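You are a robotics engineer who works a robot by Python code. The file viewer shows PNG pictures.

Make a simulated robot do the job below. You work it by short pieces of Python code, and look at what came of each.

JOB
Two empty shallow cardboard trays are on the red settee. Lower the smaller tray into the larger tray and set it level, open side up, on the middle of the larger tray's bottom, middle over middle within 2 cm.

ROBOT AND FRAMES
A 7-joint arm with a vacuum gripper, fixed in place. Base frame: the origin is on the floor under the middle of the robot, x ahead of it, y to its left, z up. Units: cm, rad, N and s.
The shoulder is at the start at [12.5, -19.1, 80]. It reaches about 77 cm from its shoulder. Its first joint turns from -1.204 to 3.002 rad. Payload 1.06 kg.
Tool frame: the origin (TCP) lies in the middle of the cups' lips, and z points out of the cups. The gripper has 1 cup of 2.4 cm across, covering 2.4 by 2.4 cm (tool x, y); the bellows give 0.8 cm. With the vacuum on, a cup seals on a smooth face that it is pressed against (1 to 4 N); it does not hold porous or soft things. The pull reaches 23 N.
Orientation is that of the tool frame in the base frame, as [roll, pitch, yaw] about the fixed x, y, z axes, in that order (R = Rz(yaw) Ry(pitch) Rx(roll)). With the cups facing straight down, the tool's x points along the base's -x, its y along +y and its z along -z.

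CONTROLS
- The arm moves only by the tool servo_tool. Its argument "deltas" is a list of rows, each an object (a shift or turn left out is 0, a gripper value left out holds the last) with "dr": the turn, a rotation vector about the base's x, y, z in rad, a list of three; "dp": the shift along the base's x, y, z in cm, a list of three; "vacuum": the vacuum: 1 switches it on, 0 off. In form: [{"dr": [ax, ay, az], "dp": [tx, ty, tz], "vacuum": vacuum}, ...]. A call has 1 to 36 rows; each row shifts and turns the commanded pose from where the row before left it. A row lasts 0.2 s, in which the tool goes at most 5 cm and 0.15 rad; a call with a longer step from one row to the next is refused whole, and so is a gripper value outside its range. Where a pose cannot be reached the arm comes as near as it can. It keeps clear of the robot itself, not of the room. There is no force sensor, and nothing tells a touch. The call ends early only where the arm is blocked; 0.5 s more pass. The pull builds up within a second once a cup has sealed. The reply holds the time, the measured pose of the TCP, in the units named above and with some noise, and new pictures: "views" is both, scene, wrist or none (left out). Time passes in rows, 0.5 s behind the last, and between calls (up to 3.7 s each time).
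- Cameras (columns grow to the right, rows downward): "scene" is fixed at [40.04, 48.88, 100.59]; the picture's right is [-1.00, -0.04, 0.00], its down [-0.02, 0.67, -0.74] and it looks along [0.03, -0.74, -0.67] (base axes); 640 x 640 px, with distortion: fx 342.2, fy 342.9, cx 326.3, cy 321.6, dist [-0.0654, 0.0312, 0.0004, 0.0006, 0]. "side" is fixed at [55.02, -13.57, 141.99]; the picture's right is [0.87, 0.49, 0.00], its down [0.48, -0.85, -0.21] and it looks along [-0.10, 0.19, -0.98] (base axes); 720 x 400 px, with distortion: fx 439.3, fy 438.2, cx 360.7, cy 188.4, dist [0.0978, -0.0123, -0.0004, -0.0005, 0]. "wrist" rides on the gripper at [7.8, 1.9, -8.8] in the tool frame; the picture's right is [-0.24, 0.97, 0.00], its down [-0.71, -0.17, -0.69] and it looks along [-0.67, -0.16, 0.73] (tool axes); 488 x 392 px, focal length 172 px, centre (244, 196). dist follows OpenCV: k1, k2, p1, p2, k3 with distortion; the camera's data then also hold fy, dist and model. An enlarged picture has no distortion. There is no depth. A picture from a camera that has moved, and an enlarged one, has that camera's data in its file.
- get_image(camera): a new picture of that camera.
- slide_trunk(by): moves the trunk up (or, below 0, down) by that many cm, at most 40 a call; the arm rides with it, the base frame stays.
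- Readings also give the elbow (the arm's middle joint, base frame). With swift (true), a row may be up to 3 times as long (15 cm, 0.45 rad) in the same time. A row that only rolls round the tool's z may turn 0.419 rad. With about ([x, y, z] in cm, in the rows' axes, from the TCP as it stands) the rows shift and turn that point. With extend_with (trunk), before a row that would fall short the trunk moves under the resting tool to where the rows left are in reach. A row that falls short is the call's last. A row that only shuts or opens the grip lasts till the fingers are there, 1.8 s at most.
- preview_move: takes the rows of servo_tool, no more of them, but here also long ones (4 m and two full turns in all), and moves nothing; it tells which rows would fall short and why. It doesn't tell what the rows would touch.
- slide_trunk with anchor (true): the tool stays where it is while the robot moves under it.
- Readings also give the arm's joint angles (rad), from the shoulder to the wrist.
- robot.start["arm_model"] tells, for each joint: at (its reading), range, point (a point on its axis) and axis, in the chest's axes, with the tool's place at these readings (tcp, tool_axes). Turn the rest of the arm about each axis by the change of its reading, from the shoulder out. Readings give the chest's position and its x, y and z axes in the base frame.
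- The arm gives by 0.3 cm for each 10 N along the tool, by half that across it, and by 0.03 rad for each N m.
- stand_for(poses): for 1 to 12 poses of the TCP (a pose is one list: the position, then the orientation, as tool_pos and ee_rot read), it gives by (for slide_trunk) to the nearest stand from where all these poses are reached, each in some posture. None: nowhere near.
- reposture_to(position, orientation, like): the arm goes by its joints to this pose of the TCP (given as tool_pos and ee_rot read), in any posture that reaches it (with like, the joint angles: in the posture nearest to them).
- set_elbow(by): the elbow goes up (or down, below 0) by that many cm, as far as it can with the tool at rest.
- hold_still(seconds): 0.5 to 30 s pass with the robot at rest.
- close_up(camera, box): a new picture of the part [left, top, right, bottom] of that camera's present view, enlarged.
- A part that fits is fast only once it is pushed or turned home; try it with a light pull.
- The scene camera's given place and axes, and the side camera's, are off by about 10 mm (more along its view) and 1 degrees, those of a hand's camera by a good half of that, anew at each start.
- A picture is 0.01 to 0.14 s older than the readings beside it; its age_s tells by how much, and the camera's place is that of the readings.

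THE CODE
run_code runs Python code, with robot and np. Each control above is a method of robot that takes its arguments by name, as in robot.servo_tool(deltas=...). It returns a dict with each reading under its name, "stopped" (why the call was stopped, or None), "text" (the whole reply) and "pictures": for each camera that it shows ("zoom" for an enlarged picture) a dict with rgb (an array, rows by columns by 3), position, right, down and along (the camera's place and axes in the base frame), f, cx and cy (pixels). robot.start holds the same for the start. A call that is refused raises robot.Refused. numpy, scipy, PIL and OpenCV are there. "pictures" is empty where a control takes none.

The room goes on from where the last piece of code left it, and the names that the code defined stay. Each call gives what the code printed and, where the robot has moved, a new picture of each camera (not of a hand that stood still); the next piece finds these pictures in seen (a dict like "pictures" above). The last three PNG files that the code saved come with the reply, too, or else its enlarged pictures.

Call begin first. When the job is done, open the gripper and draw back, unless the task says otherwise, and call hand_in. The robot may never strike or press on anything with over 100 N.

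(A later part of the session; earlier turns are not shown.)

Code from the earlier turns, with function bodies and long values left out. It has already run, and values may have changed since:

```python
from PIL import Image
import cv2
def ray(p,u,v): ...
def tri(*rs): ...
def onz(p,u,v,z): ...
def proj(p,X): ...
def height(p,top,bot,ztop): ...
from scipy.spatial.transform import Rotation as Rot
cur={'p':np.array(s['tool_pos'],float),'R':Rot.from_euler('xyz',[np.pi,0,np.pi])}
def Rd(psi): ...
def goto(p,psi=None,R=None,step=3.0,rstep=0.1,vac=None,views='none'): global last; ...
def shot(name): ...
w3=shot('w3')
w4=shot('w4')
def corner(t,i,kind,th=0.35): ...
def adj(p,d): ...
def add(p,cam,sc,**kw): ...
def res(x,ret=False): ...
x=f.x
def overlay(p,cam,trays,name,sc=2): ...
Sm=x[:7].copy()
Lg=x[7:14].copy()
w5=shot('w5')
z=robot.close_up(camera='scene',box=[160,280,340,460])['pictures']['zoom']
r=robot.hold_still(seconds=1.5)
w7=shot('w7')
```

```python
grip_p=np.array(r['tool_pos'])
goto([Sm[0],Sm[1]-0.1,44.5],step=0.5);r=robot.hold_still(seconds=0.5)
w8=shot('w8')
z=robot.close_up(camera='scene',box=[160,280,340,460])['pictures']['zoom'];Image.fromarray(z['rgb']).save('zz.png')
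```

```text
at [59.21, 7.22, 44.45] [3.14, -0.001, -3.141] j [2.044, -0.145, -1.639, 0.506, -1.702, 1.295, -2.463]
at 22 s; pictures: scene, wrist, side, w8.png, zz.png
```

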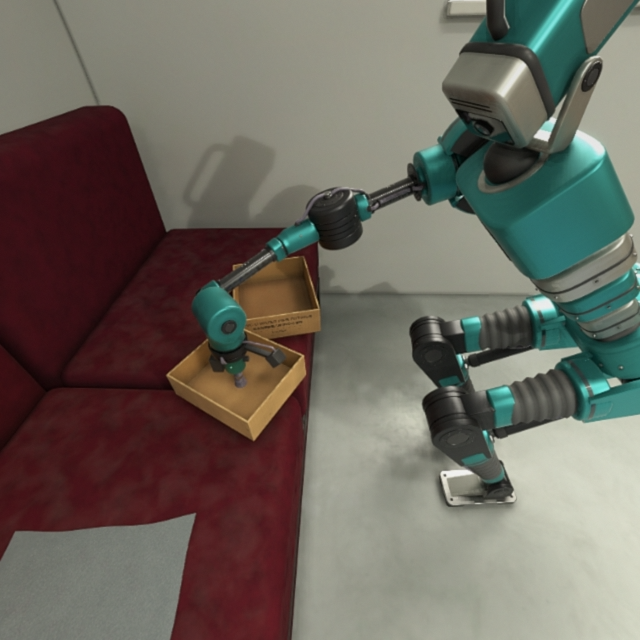

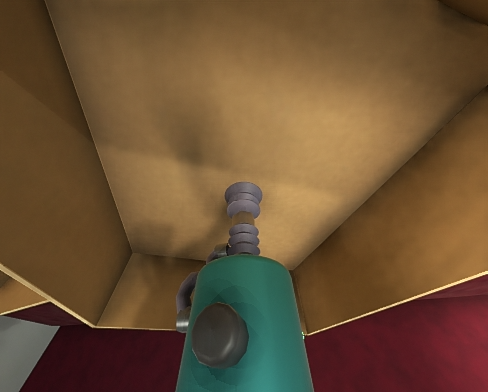

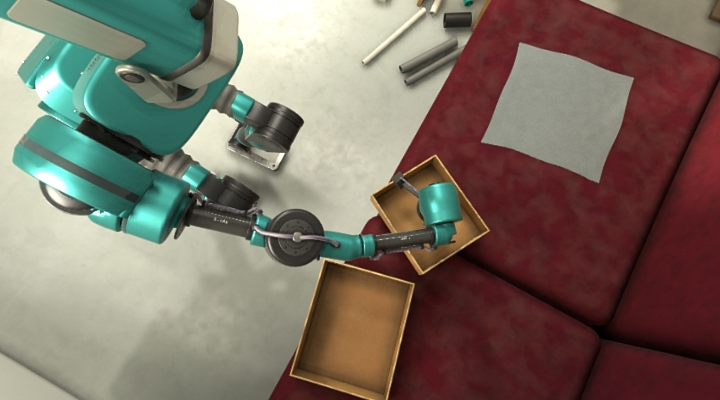

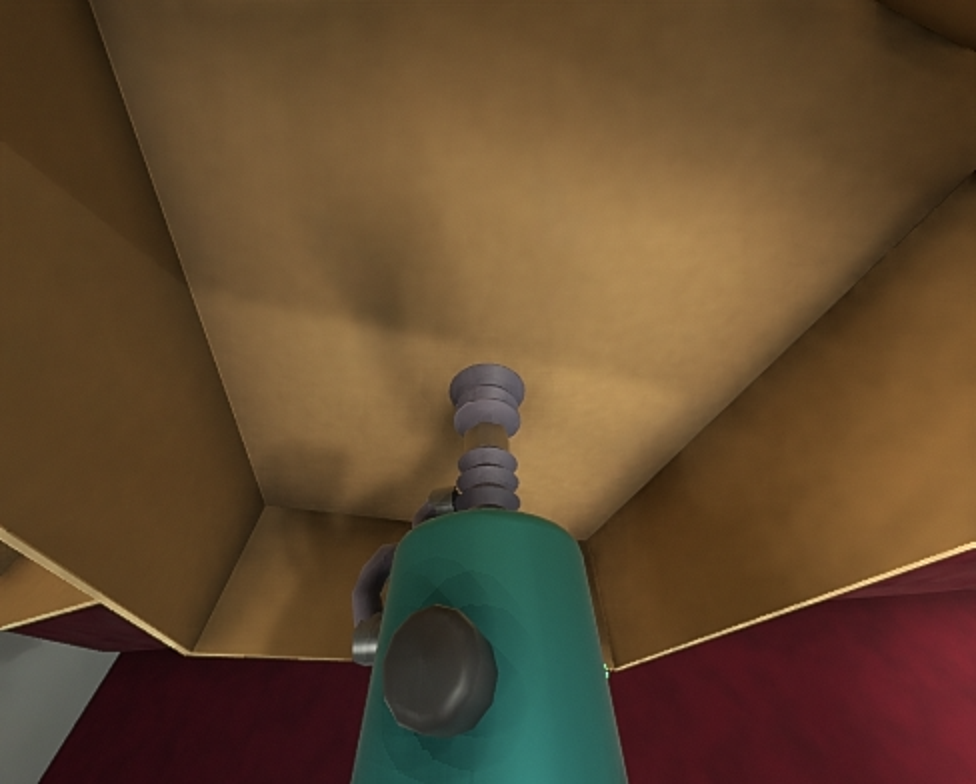

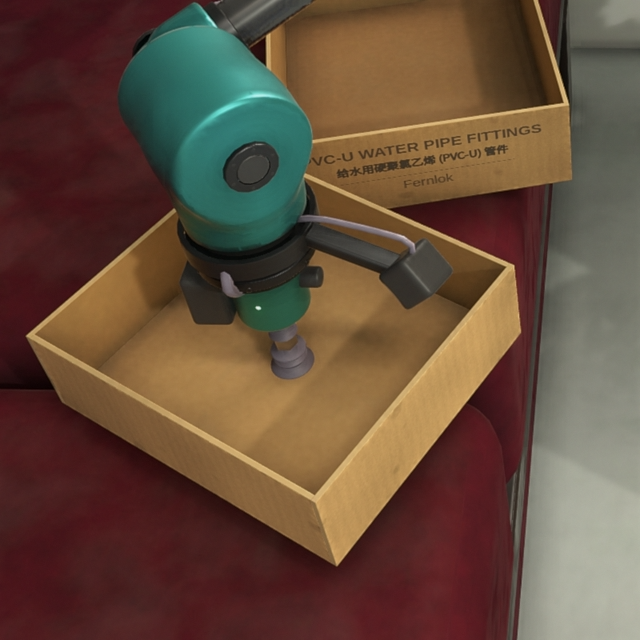

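```python
dpsi=Lg[3]-Sm[3]
off=Rot.from_euler('z',dpsi).apply(np.r_[grip_p[:2]-Sm[:2],0])[:2]
tgt=Lg[:2]+off;print(dpsi,tgt)
goto([Sm[0],Sm[1]-0.1,54],step=1.2)
goto([tgt[0],tgt[1],54],psi=dpsi,step=1.3,rstep=0.05)
goto([tgt[0],tgt[1],49.8],step=0.7);r=robot.hold_still(seconds=1);print(r['tool_pos'],r['ee_rot'])
def pred(r):
    t=Sm.copy();p=np.array(r['tool_pos']);t[:2]=p[:2]-off;t[2]=Sm[2]+p[2]-grip_p[2]-0.08;t[3]=Sm[3]+(r['ee_rot'][2]-np.pi);return t
za=robot.close_up(camera='scene',box=[215,225,335,345])['pictures']['zoom'];overlay(za,1,[pred(r),Lg],'za',sc=1)
zb=robot.close_up(camera='side',box=[270,250,440,400])['pictures']['zoom'];overlay(zb,2,[pred(r),Lg],'zb',sc=1)
w9=shot('w9')
```

```text
-0.8331306073107448 [ 56.571 -21.551]
at [59.12, 7.23, 53.93] [3.14, -0.001, -3.141] j [2.215, -0.049, -1.593, 0.747, -1.649, 1.461, -2.34]
at [56.57, -21.53, 54.23] [3.14, -0.004, 2.306] j [2.203, 0.81, -1.587, 1.372, -1.644, 1.429, -1.738]
at [56.77, -21.67, 49.81] [3.139, -0.002, 2.308] j [2.122, 0.784, -1.6, 1.316, -1.679, 1.346, -1.759]
[56.77, -21.68, 49.84] [3.139, 0.0, 2.308]
at 31 s; pictures: scene, wrist, side, za.png, zb.png, w9.png
```

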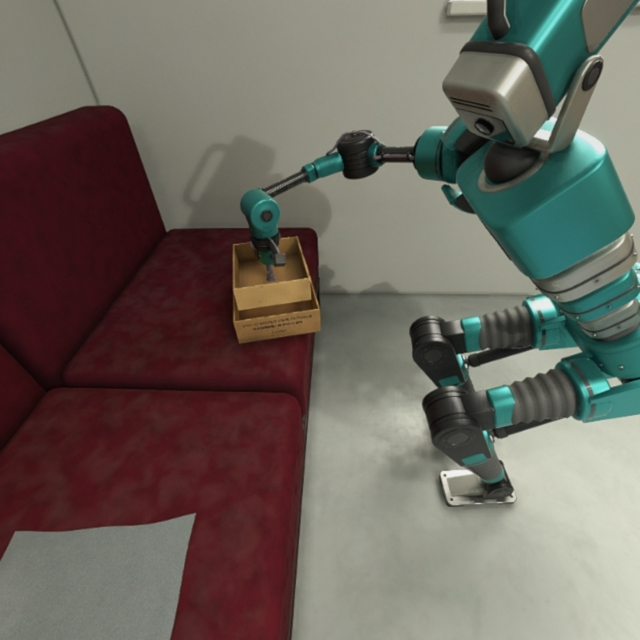

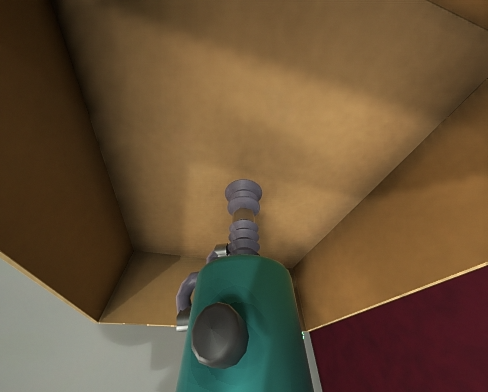

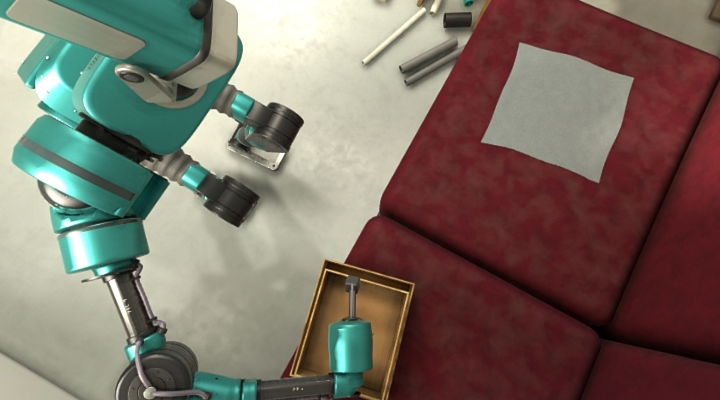

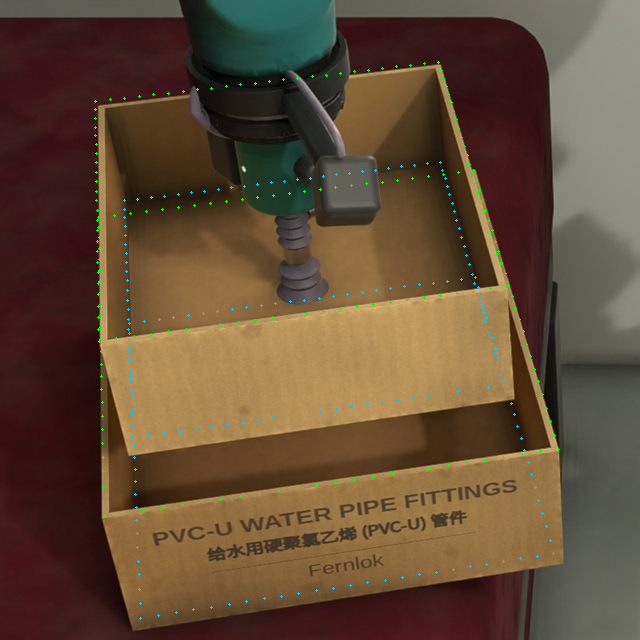

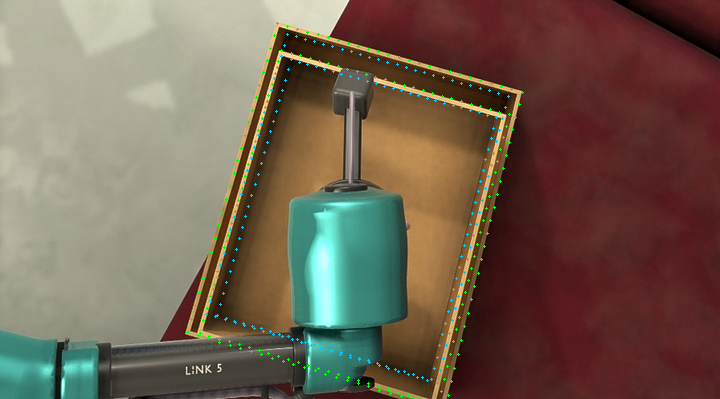

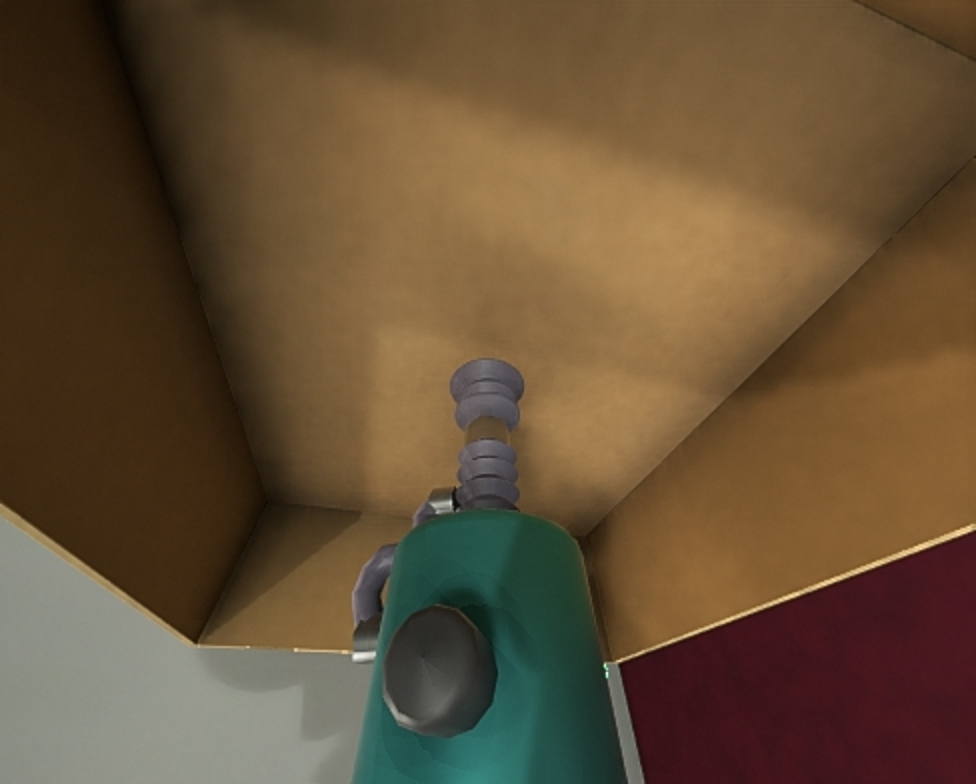

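```python
t2=tgt+np.array([-0.1,0.1])
goto([t2[0],t2[1],44.5],step=0.4);r=robot.hold_still(seconds=0.5);print(r['tool_pos'],r['ee_rot'])
za=robot.close_up(camera='scene',box=[215,225,335,345])['pictures']['zoom'];Image.fromarray(za['rgb']).save('za.png')
zb=robot.close_up(camera='side',box=[270,250,440,400])['pictures']['zoom'];overlay(zb,2,[Lg],'zb',sc=1)
```

```text
at [56.6, -21.28, 44.42] [3.139, -0.001, 2.306] j [2.026, 0.738, -1.614, 1.234, -1.716, 1.246, -1.782]
[56.6, -21.29, 44.4] [3.141, -0.004, 2.308]
at 35 s; pictures: scene, wrist, side, za.png, zb.png
```

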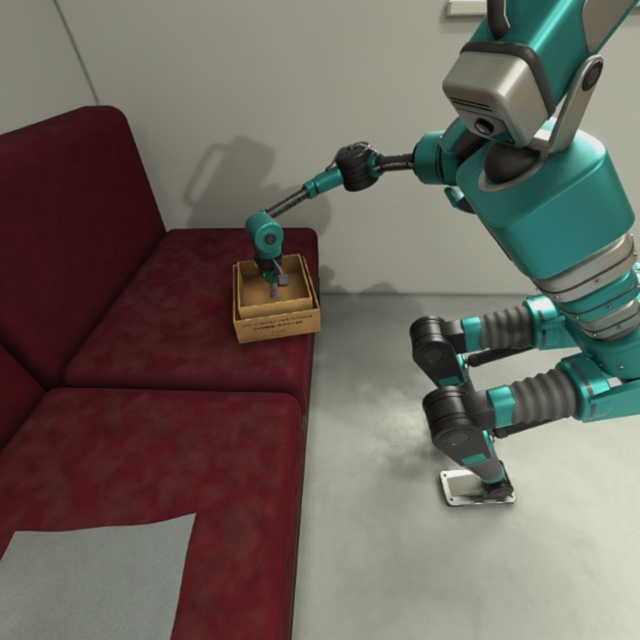

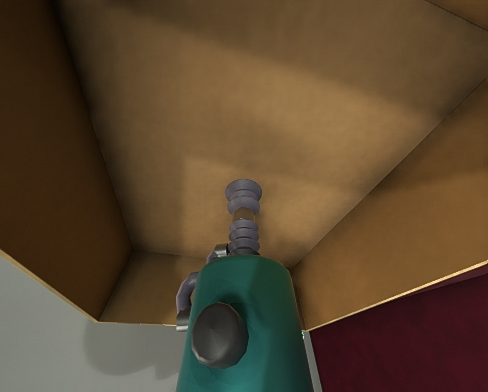

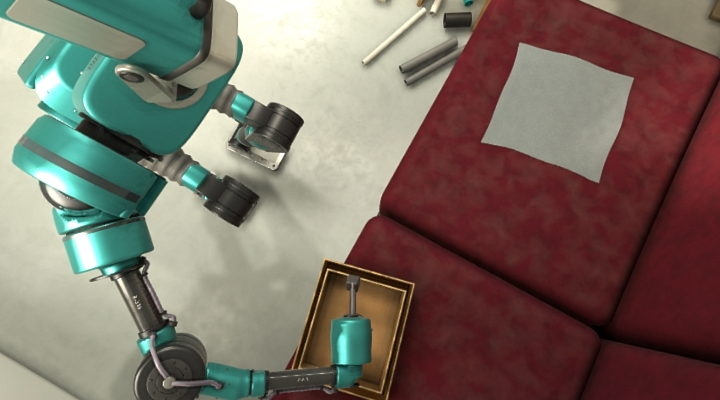

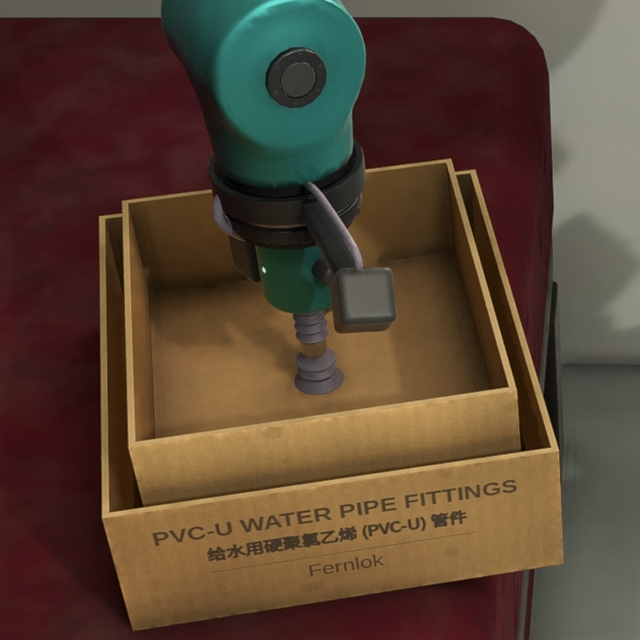

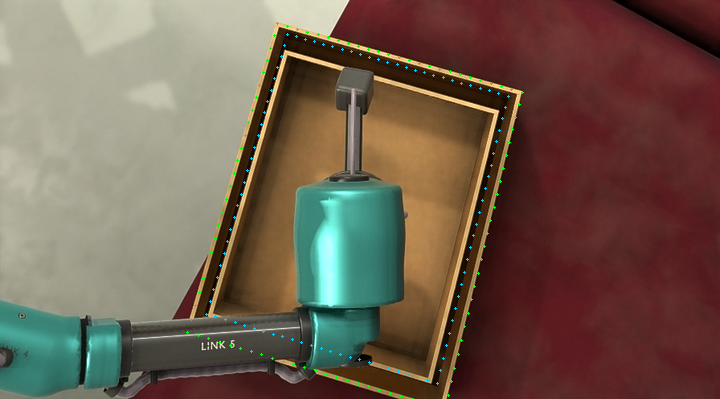

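```python
goto([t2[0],t2[1]-0.1,42.4],step=0.4);wa=shot('wa')
goto([t2[0],t2[1]-0.1,41.55],step=0.2);r=robot.hold_still(seconds=0.5);print(r['tool_pos'],r['ee_rot']);wb=shot('wb')
im=np.hstack([cv2.resize(np.ascontiguousarray(w['rgb'][165:265,204:284]),None,fx=4,fy=4,interpolation=cv2.INTER_CUBIC) for w in (wa,wb,w7)]);Image.fromarray(im).save('cmp.png')
```

```text
at [56.66, -21.44, 42.39] [3.141, -0.002, 2.308] j [1.988, 0.716, -1.616, 1.187, -1.724, 1.208, -1.803]
at [56.56, -21.49, 41.71] [3.139, -0.002, 2.306] j [1.976, 0.707, -1.616, 1.169, -1.728, 1.192, -1.808]
[56.56, -21.49, 41.67] [3.139, -0.002, 2.306]
at 38 s; pictures: scene, wrist, side, wa.png, wb.png, cmp.png
```

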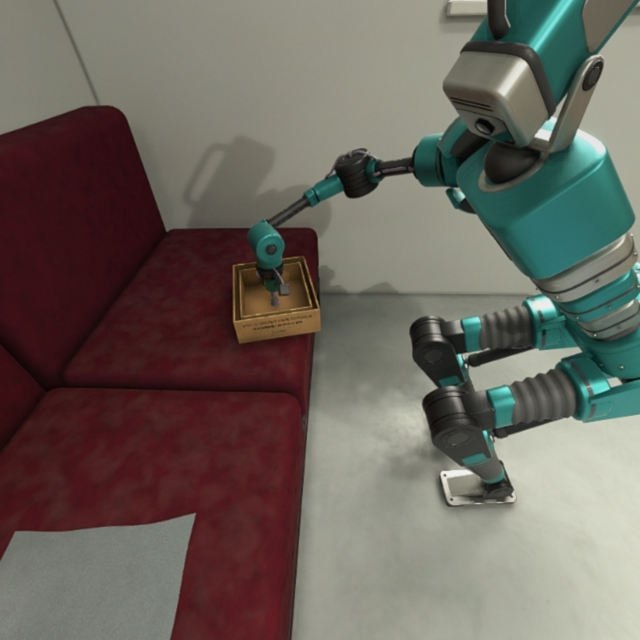

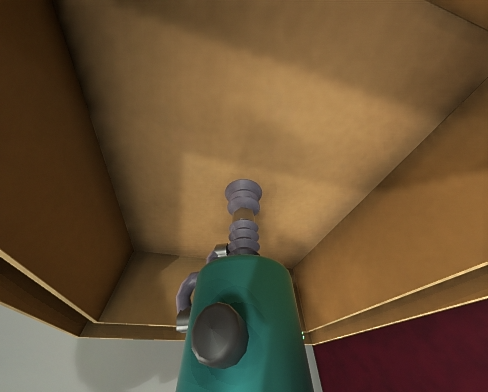

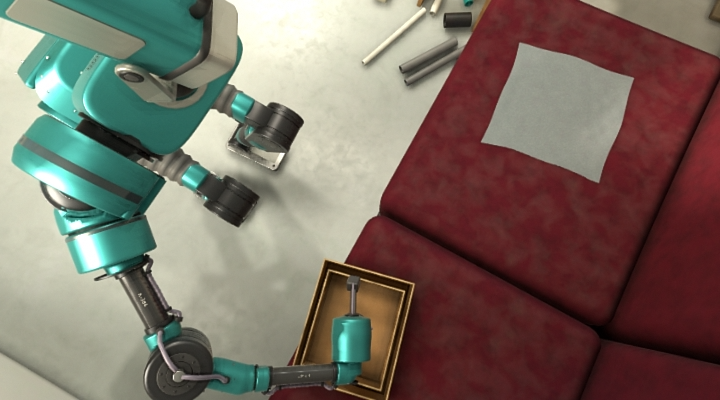

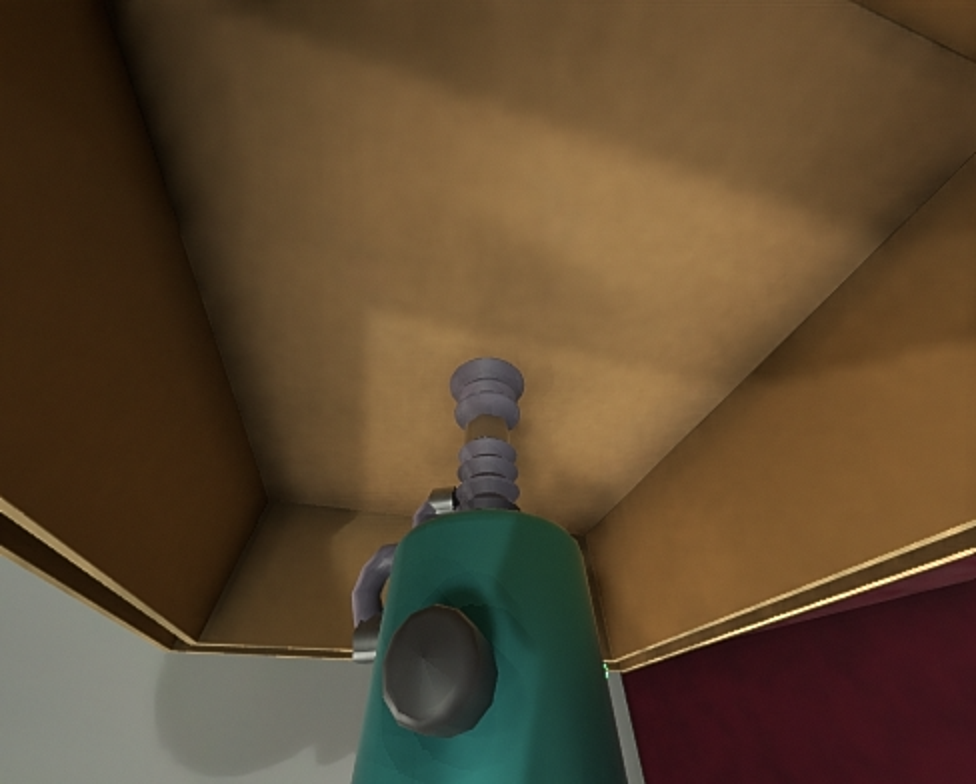

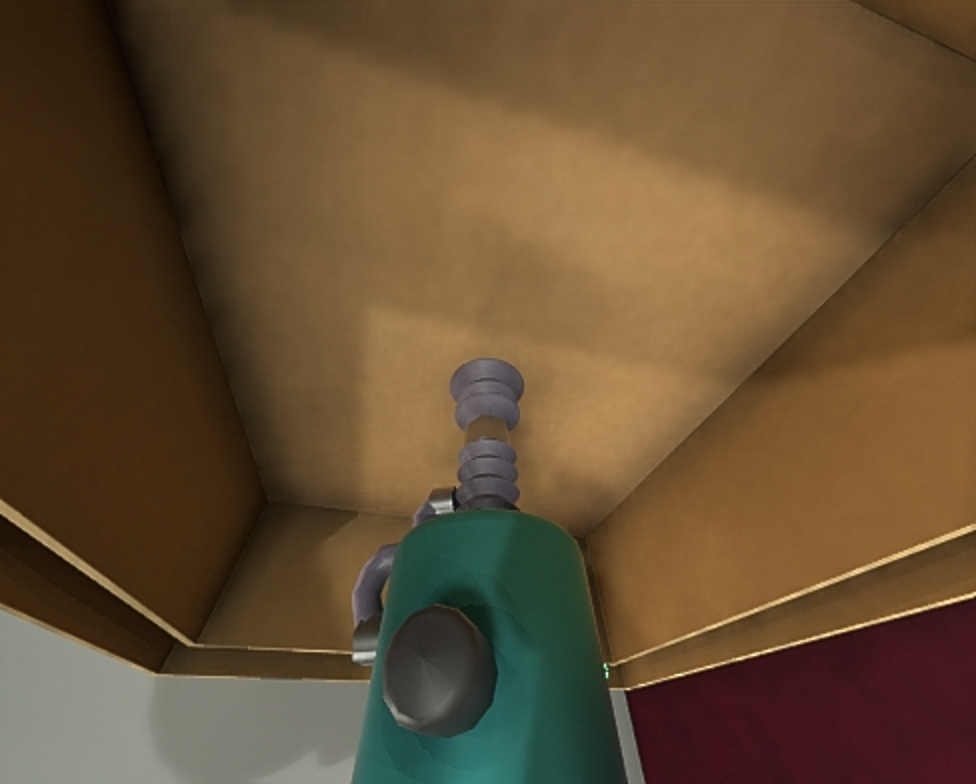

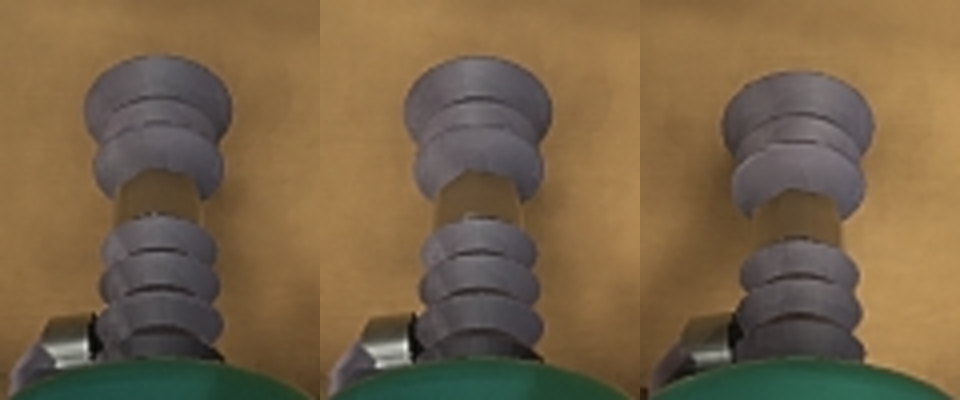

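```python
goto([t2[0],t2[1]-0.1,41.3],step=0.13);r=robot.hold_still(seconds=0.5);print(r['tool_pos'],r['ee_rot']);wc=robot.get_image(camera='wrist')['pictures']['wrist']
im=np.hstack([cv2.resize(np.ascontiguousarray(w['rgb'][165:265,204:284]),None,fx=4,fy=4,interpolation=cv2.INTER_CUBIC) for w in (wa,wc,w7)]);Image.fromarray(im).save('cmp.png')
```

```text
at [56.63, -21.37, 41.63] [3.139, -0.002, 2.306] j [1.974, 0.707, -1.616, 1.168, -1.726, 1.19, -1.81]
[56.63, -21.37, 41.59] [3.139, -0.002, 2.306]
at 40 s; pictures: scene, wrist, side, cmp.png
```

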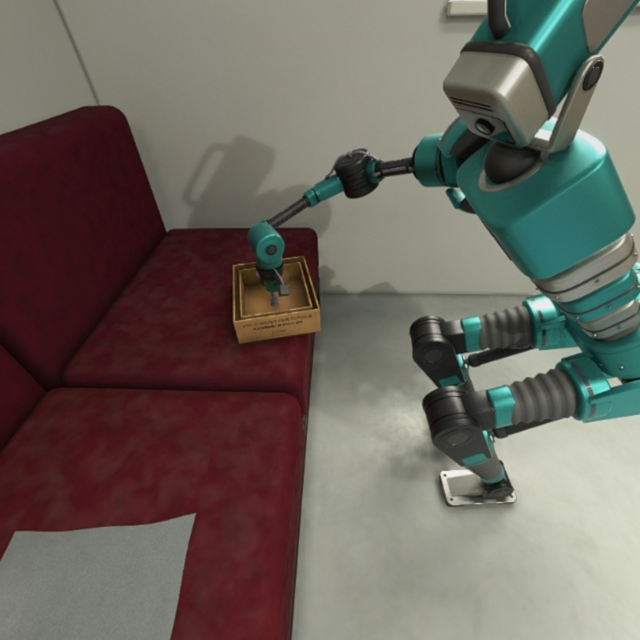

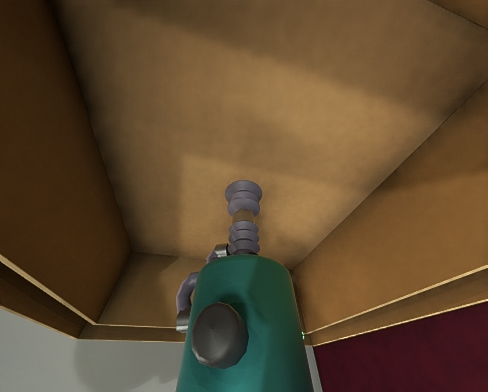

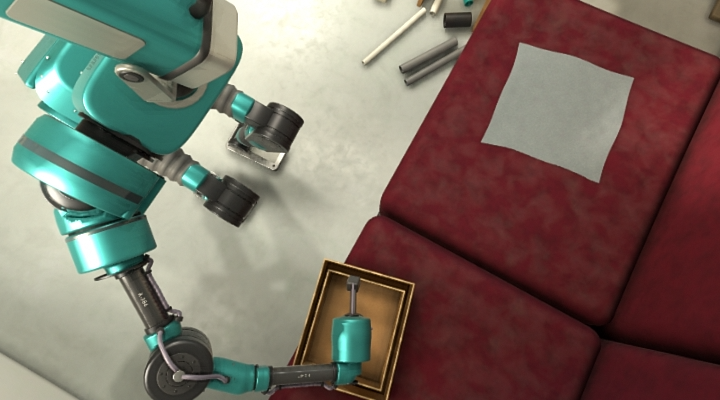

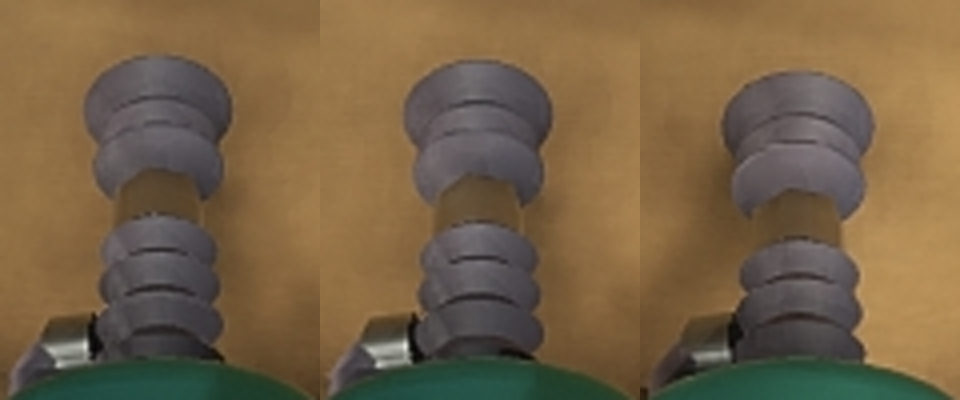

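```python
goto(cur['p'],vac=0);robot.hold_still(seconds=1.5)
goto([t2[0],t2[1]-0.1,44],step=0.4);goto([t2[0],t2[1]-0.1,62],step=2)
goto([48,-19,68],psi=-0.5,step=2);robot.hold_still(seconds=0.5);wf=shot('wf')
goto([42,8,72],psi=0,step=3);robot.hold_still(seconds=1)
za=robot.close_up(camera='scene',box=[215,235,335,355])['pictures']['zoom'];Image.fromarray(za['rgb']).save('za.png')
zb=robot.close_up(camera='side',box=[270,250,440,400])['pictures']['zoom'];Image.fromarray(zb['rgb']).save('zb.png')
```

```text
at [56.72, -21.43, 41.45] [3.137, -0.002, 2.306] j [1.969, 0.705, -1.616, 1.162, -1.728, 1.185, -1.812]
at [56.7, -21.45, 44.08] [3.139, -0.002, 2.306] j [2.012, 0.737, -1.606, 1.222, -1.721, 1.237, -1.791]
at [56.65, -21.49, 61.96] [3.137, -0.002, 2.306] j [2.318, 0.827, -1.513, 1.408, -1.595, 1.597, -1.726]
at [48.09, -18.98, 68.09] [-3.139, 0.001, 2.641] j [2.433, 0.937, -1.475, 1.791, -1.487, 1.721, -1.78]
at [42.13, 7.93, 72.15] [-3.138, 0.001, 3.138] j [2.525, 0.108, -1.442, 1.543, -1.398, 1.726, -1.677]
at 51 s; pictures: scene, wrist, side, wf.png, za.png, zb.png
```

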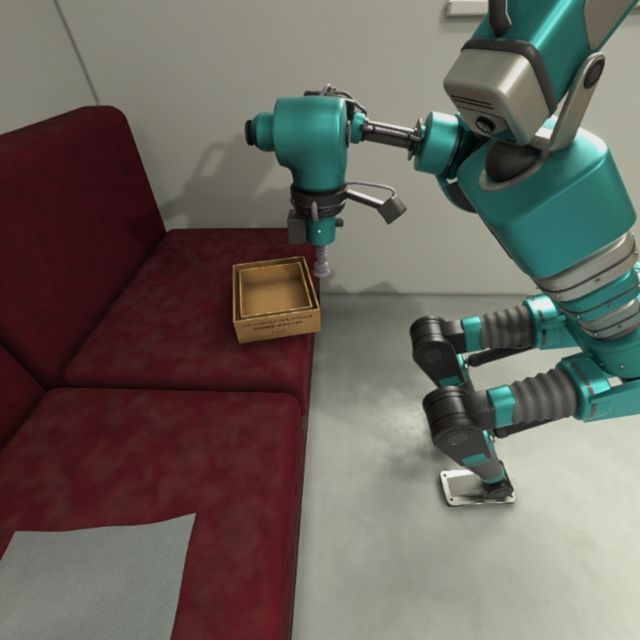

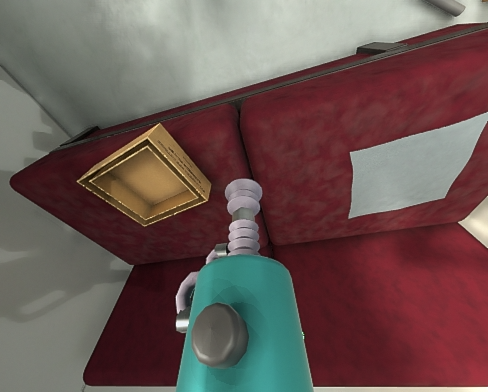

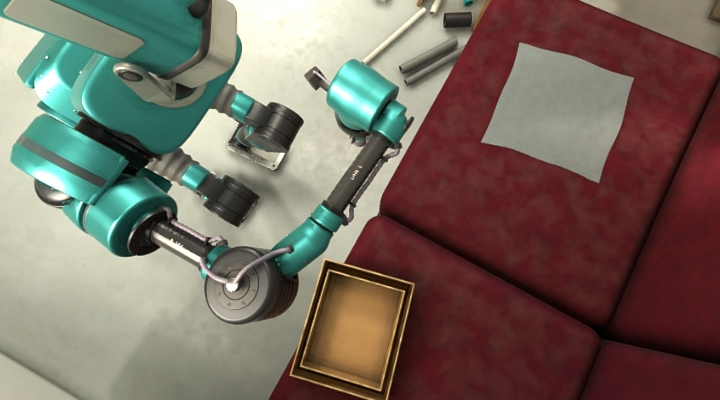

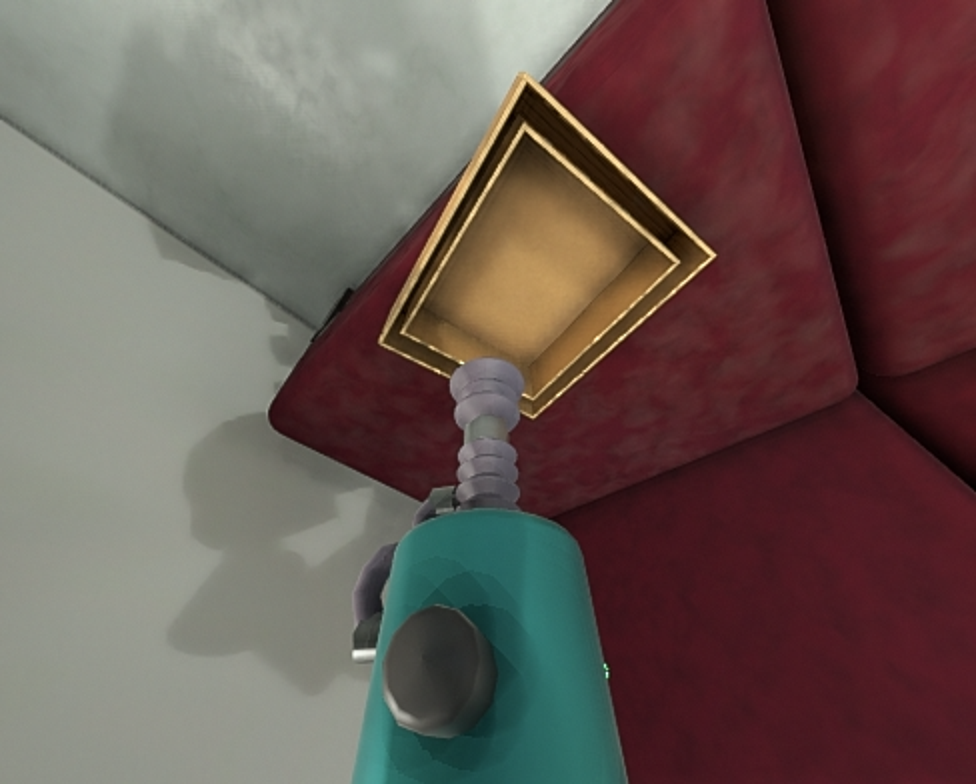

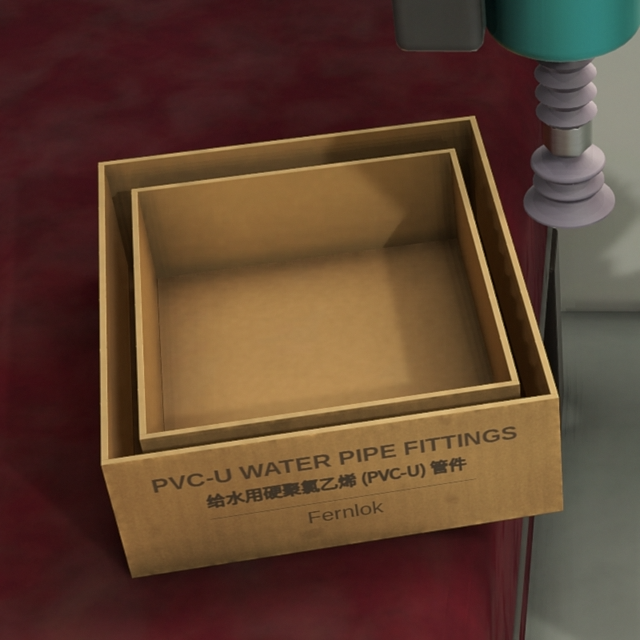

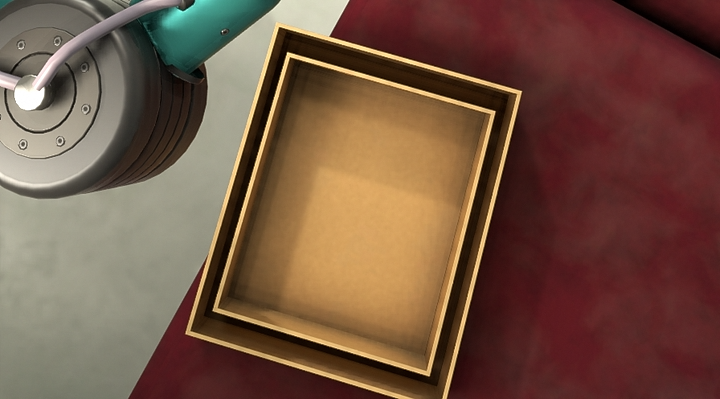

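```python
qa=adj(za,x[20:26]);qb=adj(zb,x[26:32])
PS=np.array([tri(ray(qa,*a),ray(qb,*b))[0] for a,b in [((519,383),(286,53)),((139,438),(495,111)),((131,189),(430,376)),((455,149),(213,312))]])
PL=np.array([tri(ray(qa,*a),ray(qb,*b))[0] for a,b in [((559,396),(277,23)),((102,463),(522,91)),((98,162),(446,410)),((474,116),(186,334))]])
print(PS,PL,PS.mean(0)-PL.mean(0),PL.mean(0)[:2]-Lg[:2],sep='\n')
```

```text
[[ 45.89  -13.84   47.458]
 [ 62.508  -9.733  47.546]
 [ 67.228 -29.301  47.459]
 [ 50.612 -33.395  47.359]]
[[ 44.06  -12.165  48.107]
 [ 63.546  -7.391  48.175]
 [ 69.215 -30.682  48.204]
 [ 49.688 -35.577  48.068]]
[-0.068 -0.113 -0.683]
[-0.017 -0.011]
at 51 s; pictures: none, as the robot has not moved
```

Request:
hand_in()

```text
Handed in.
```

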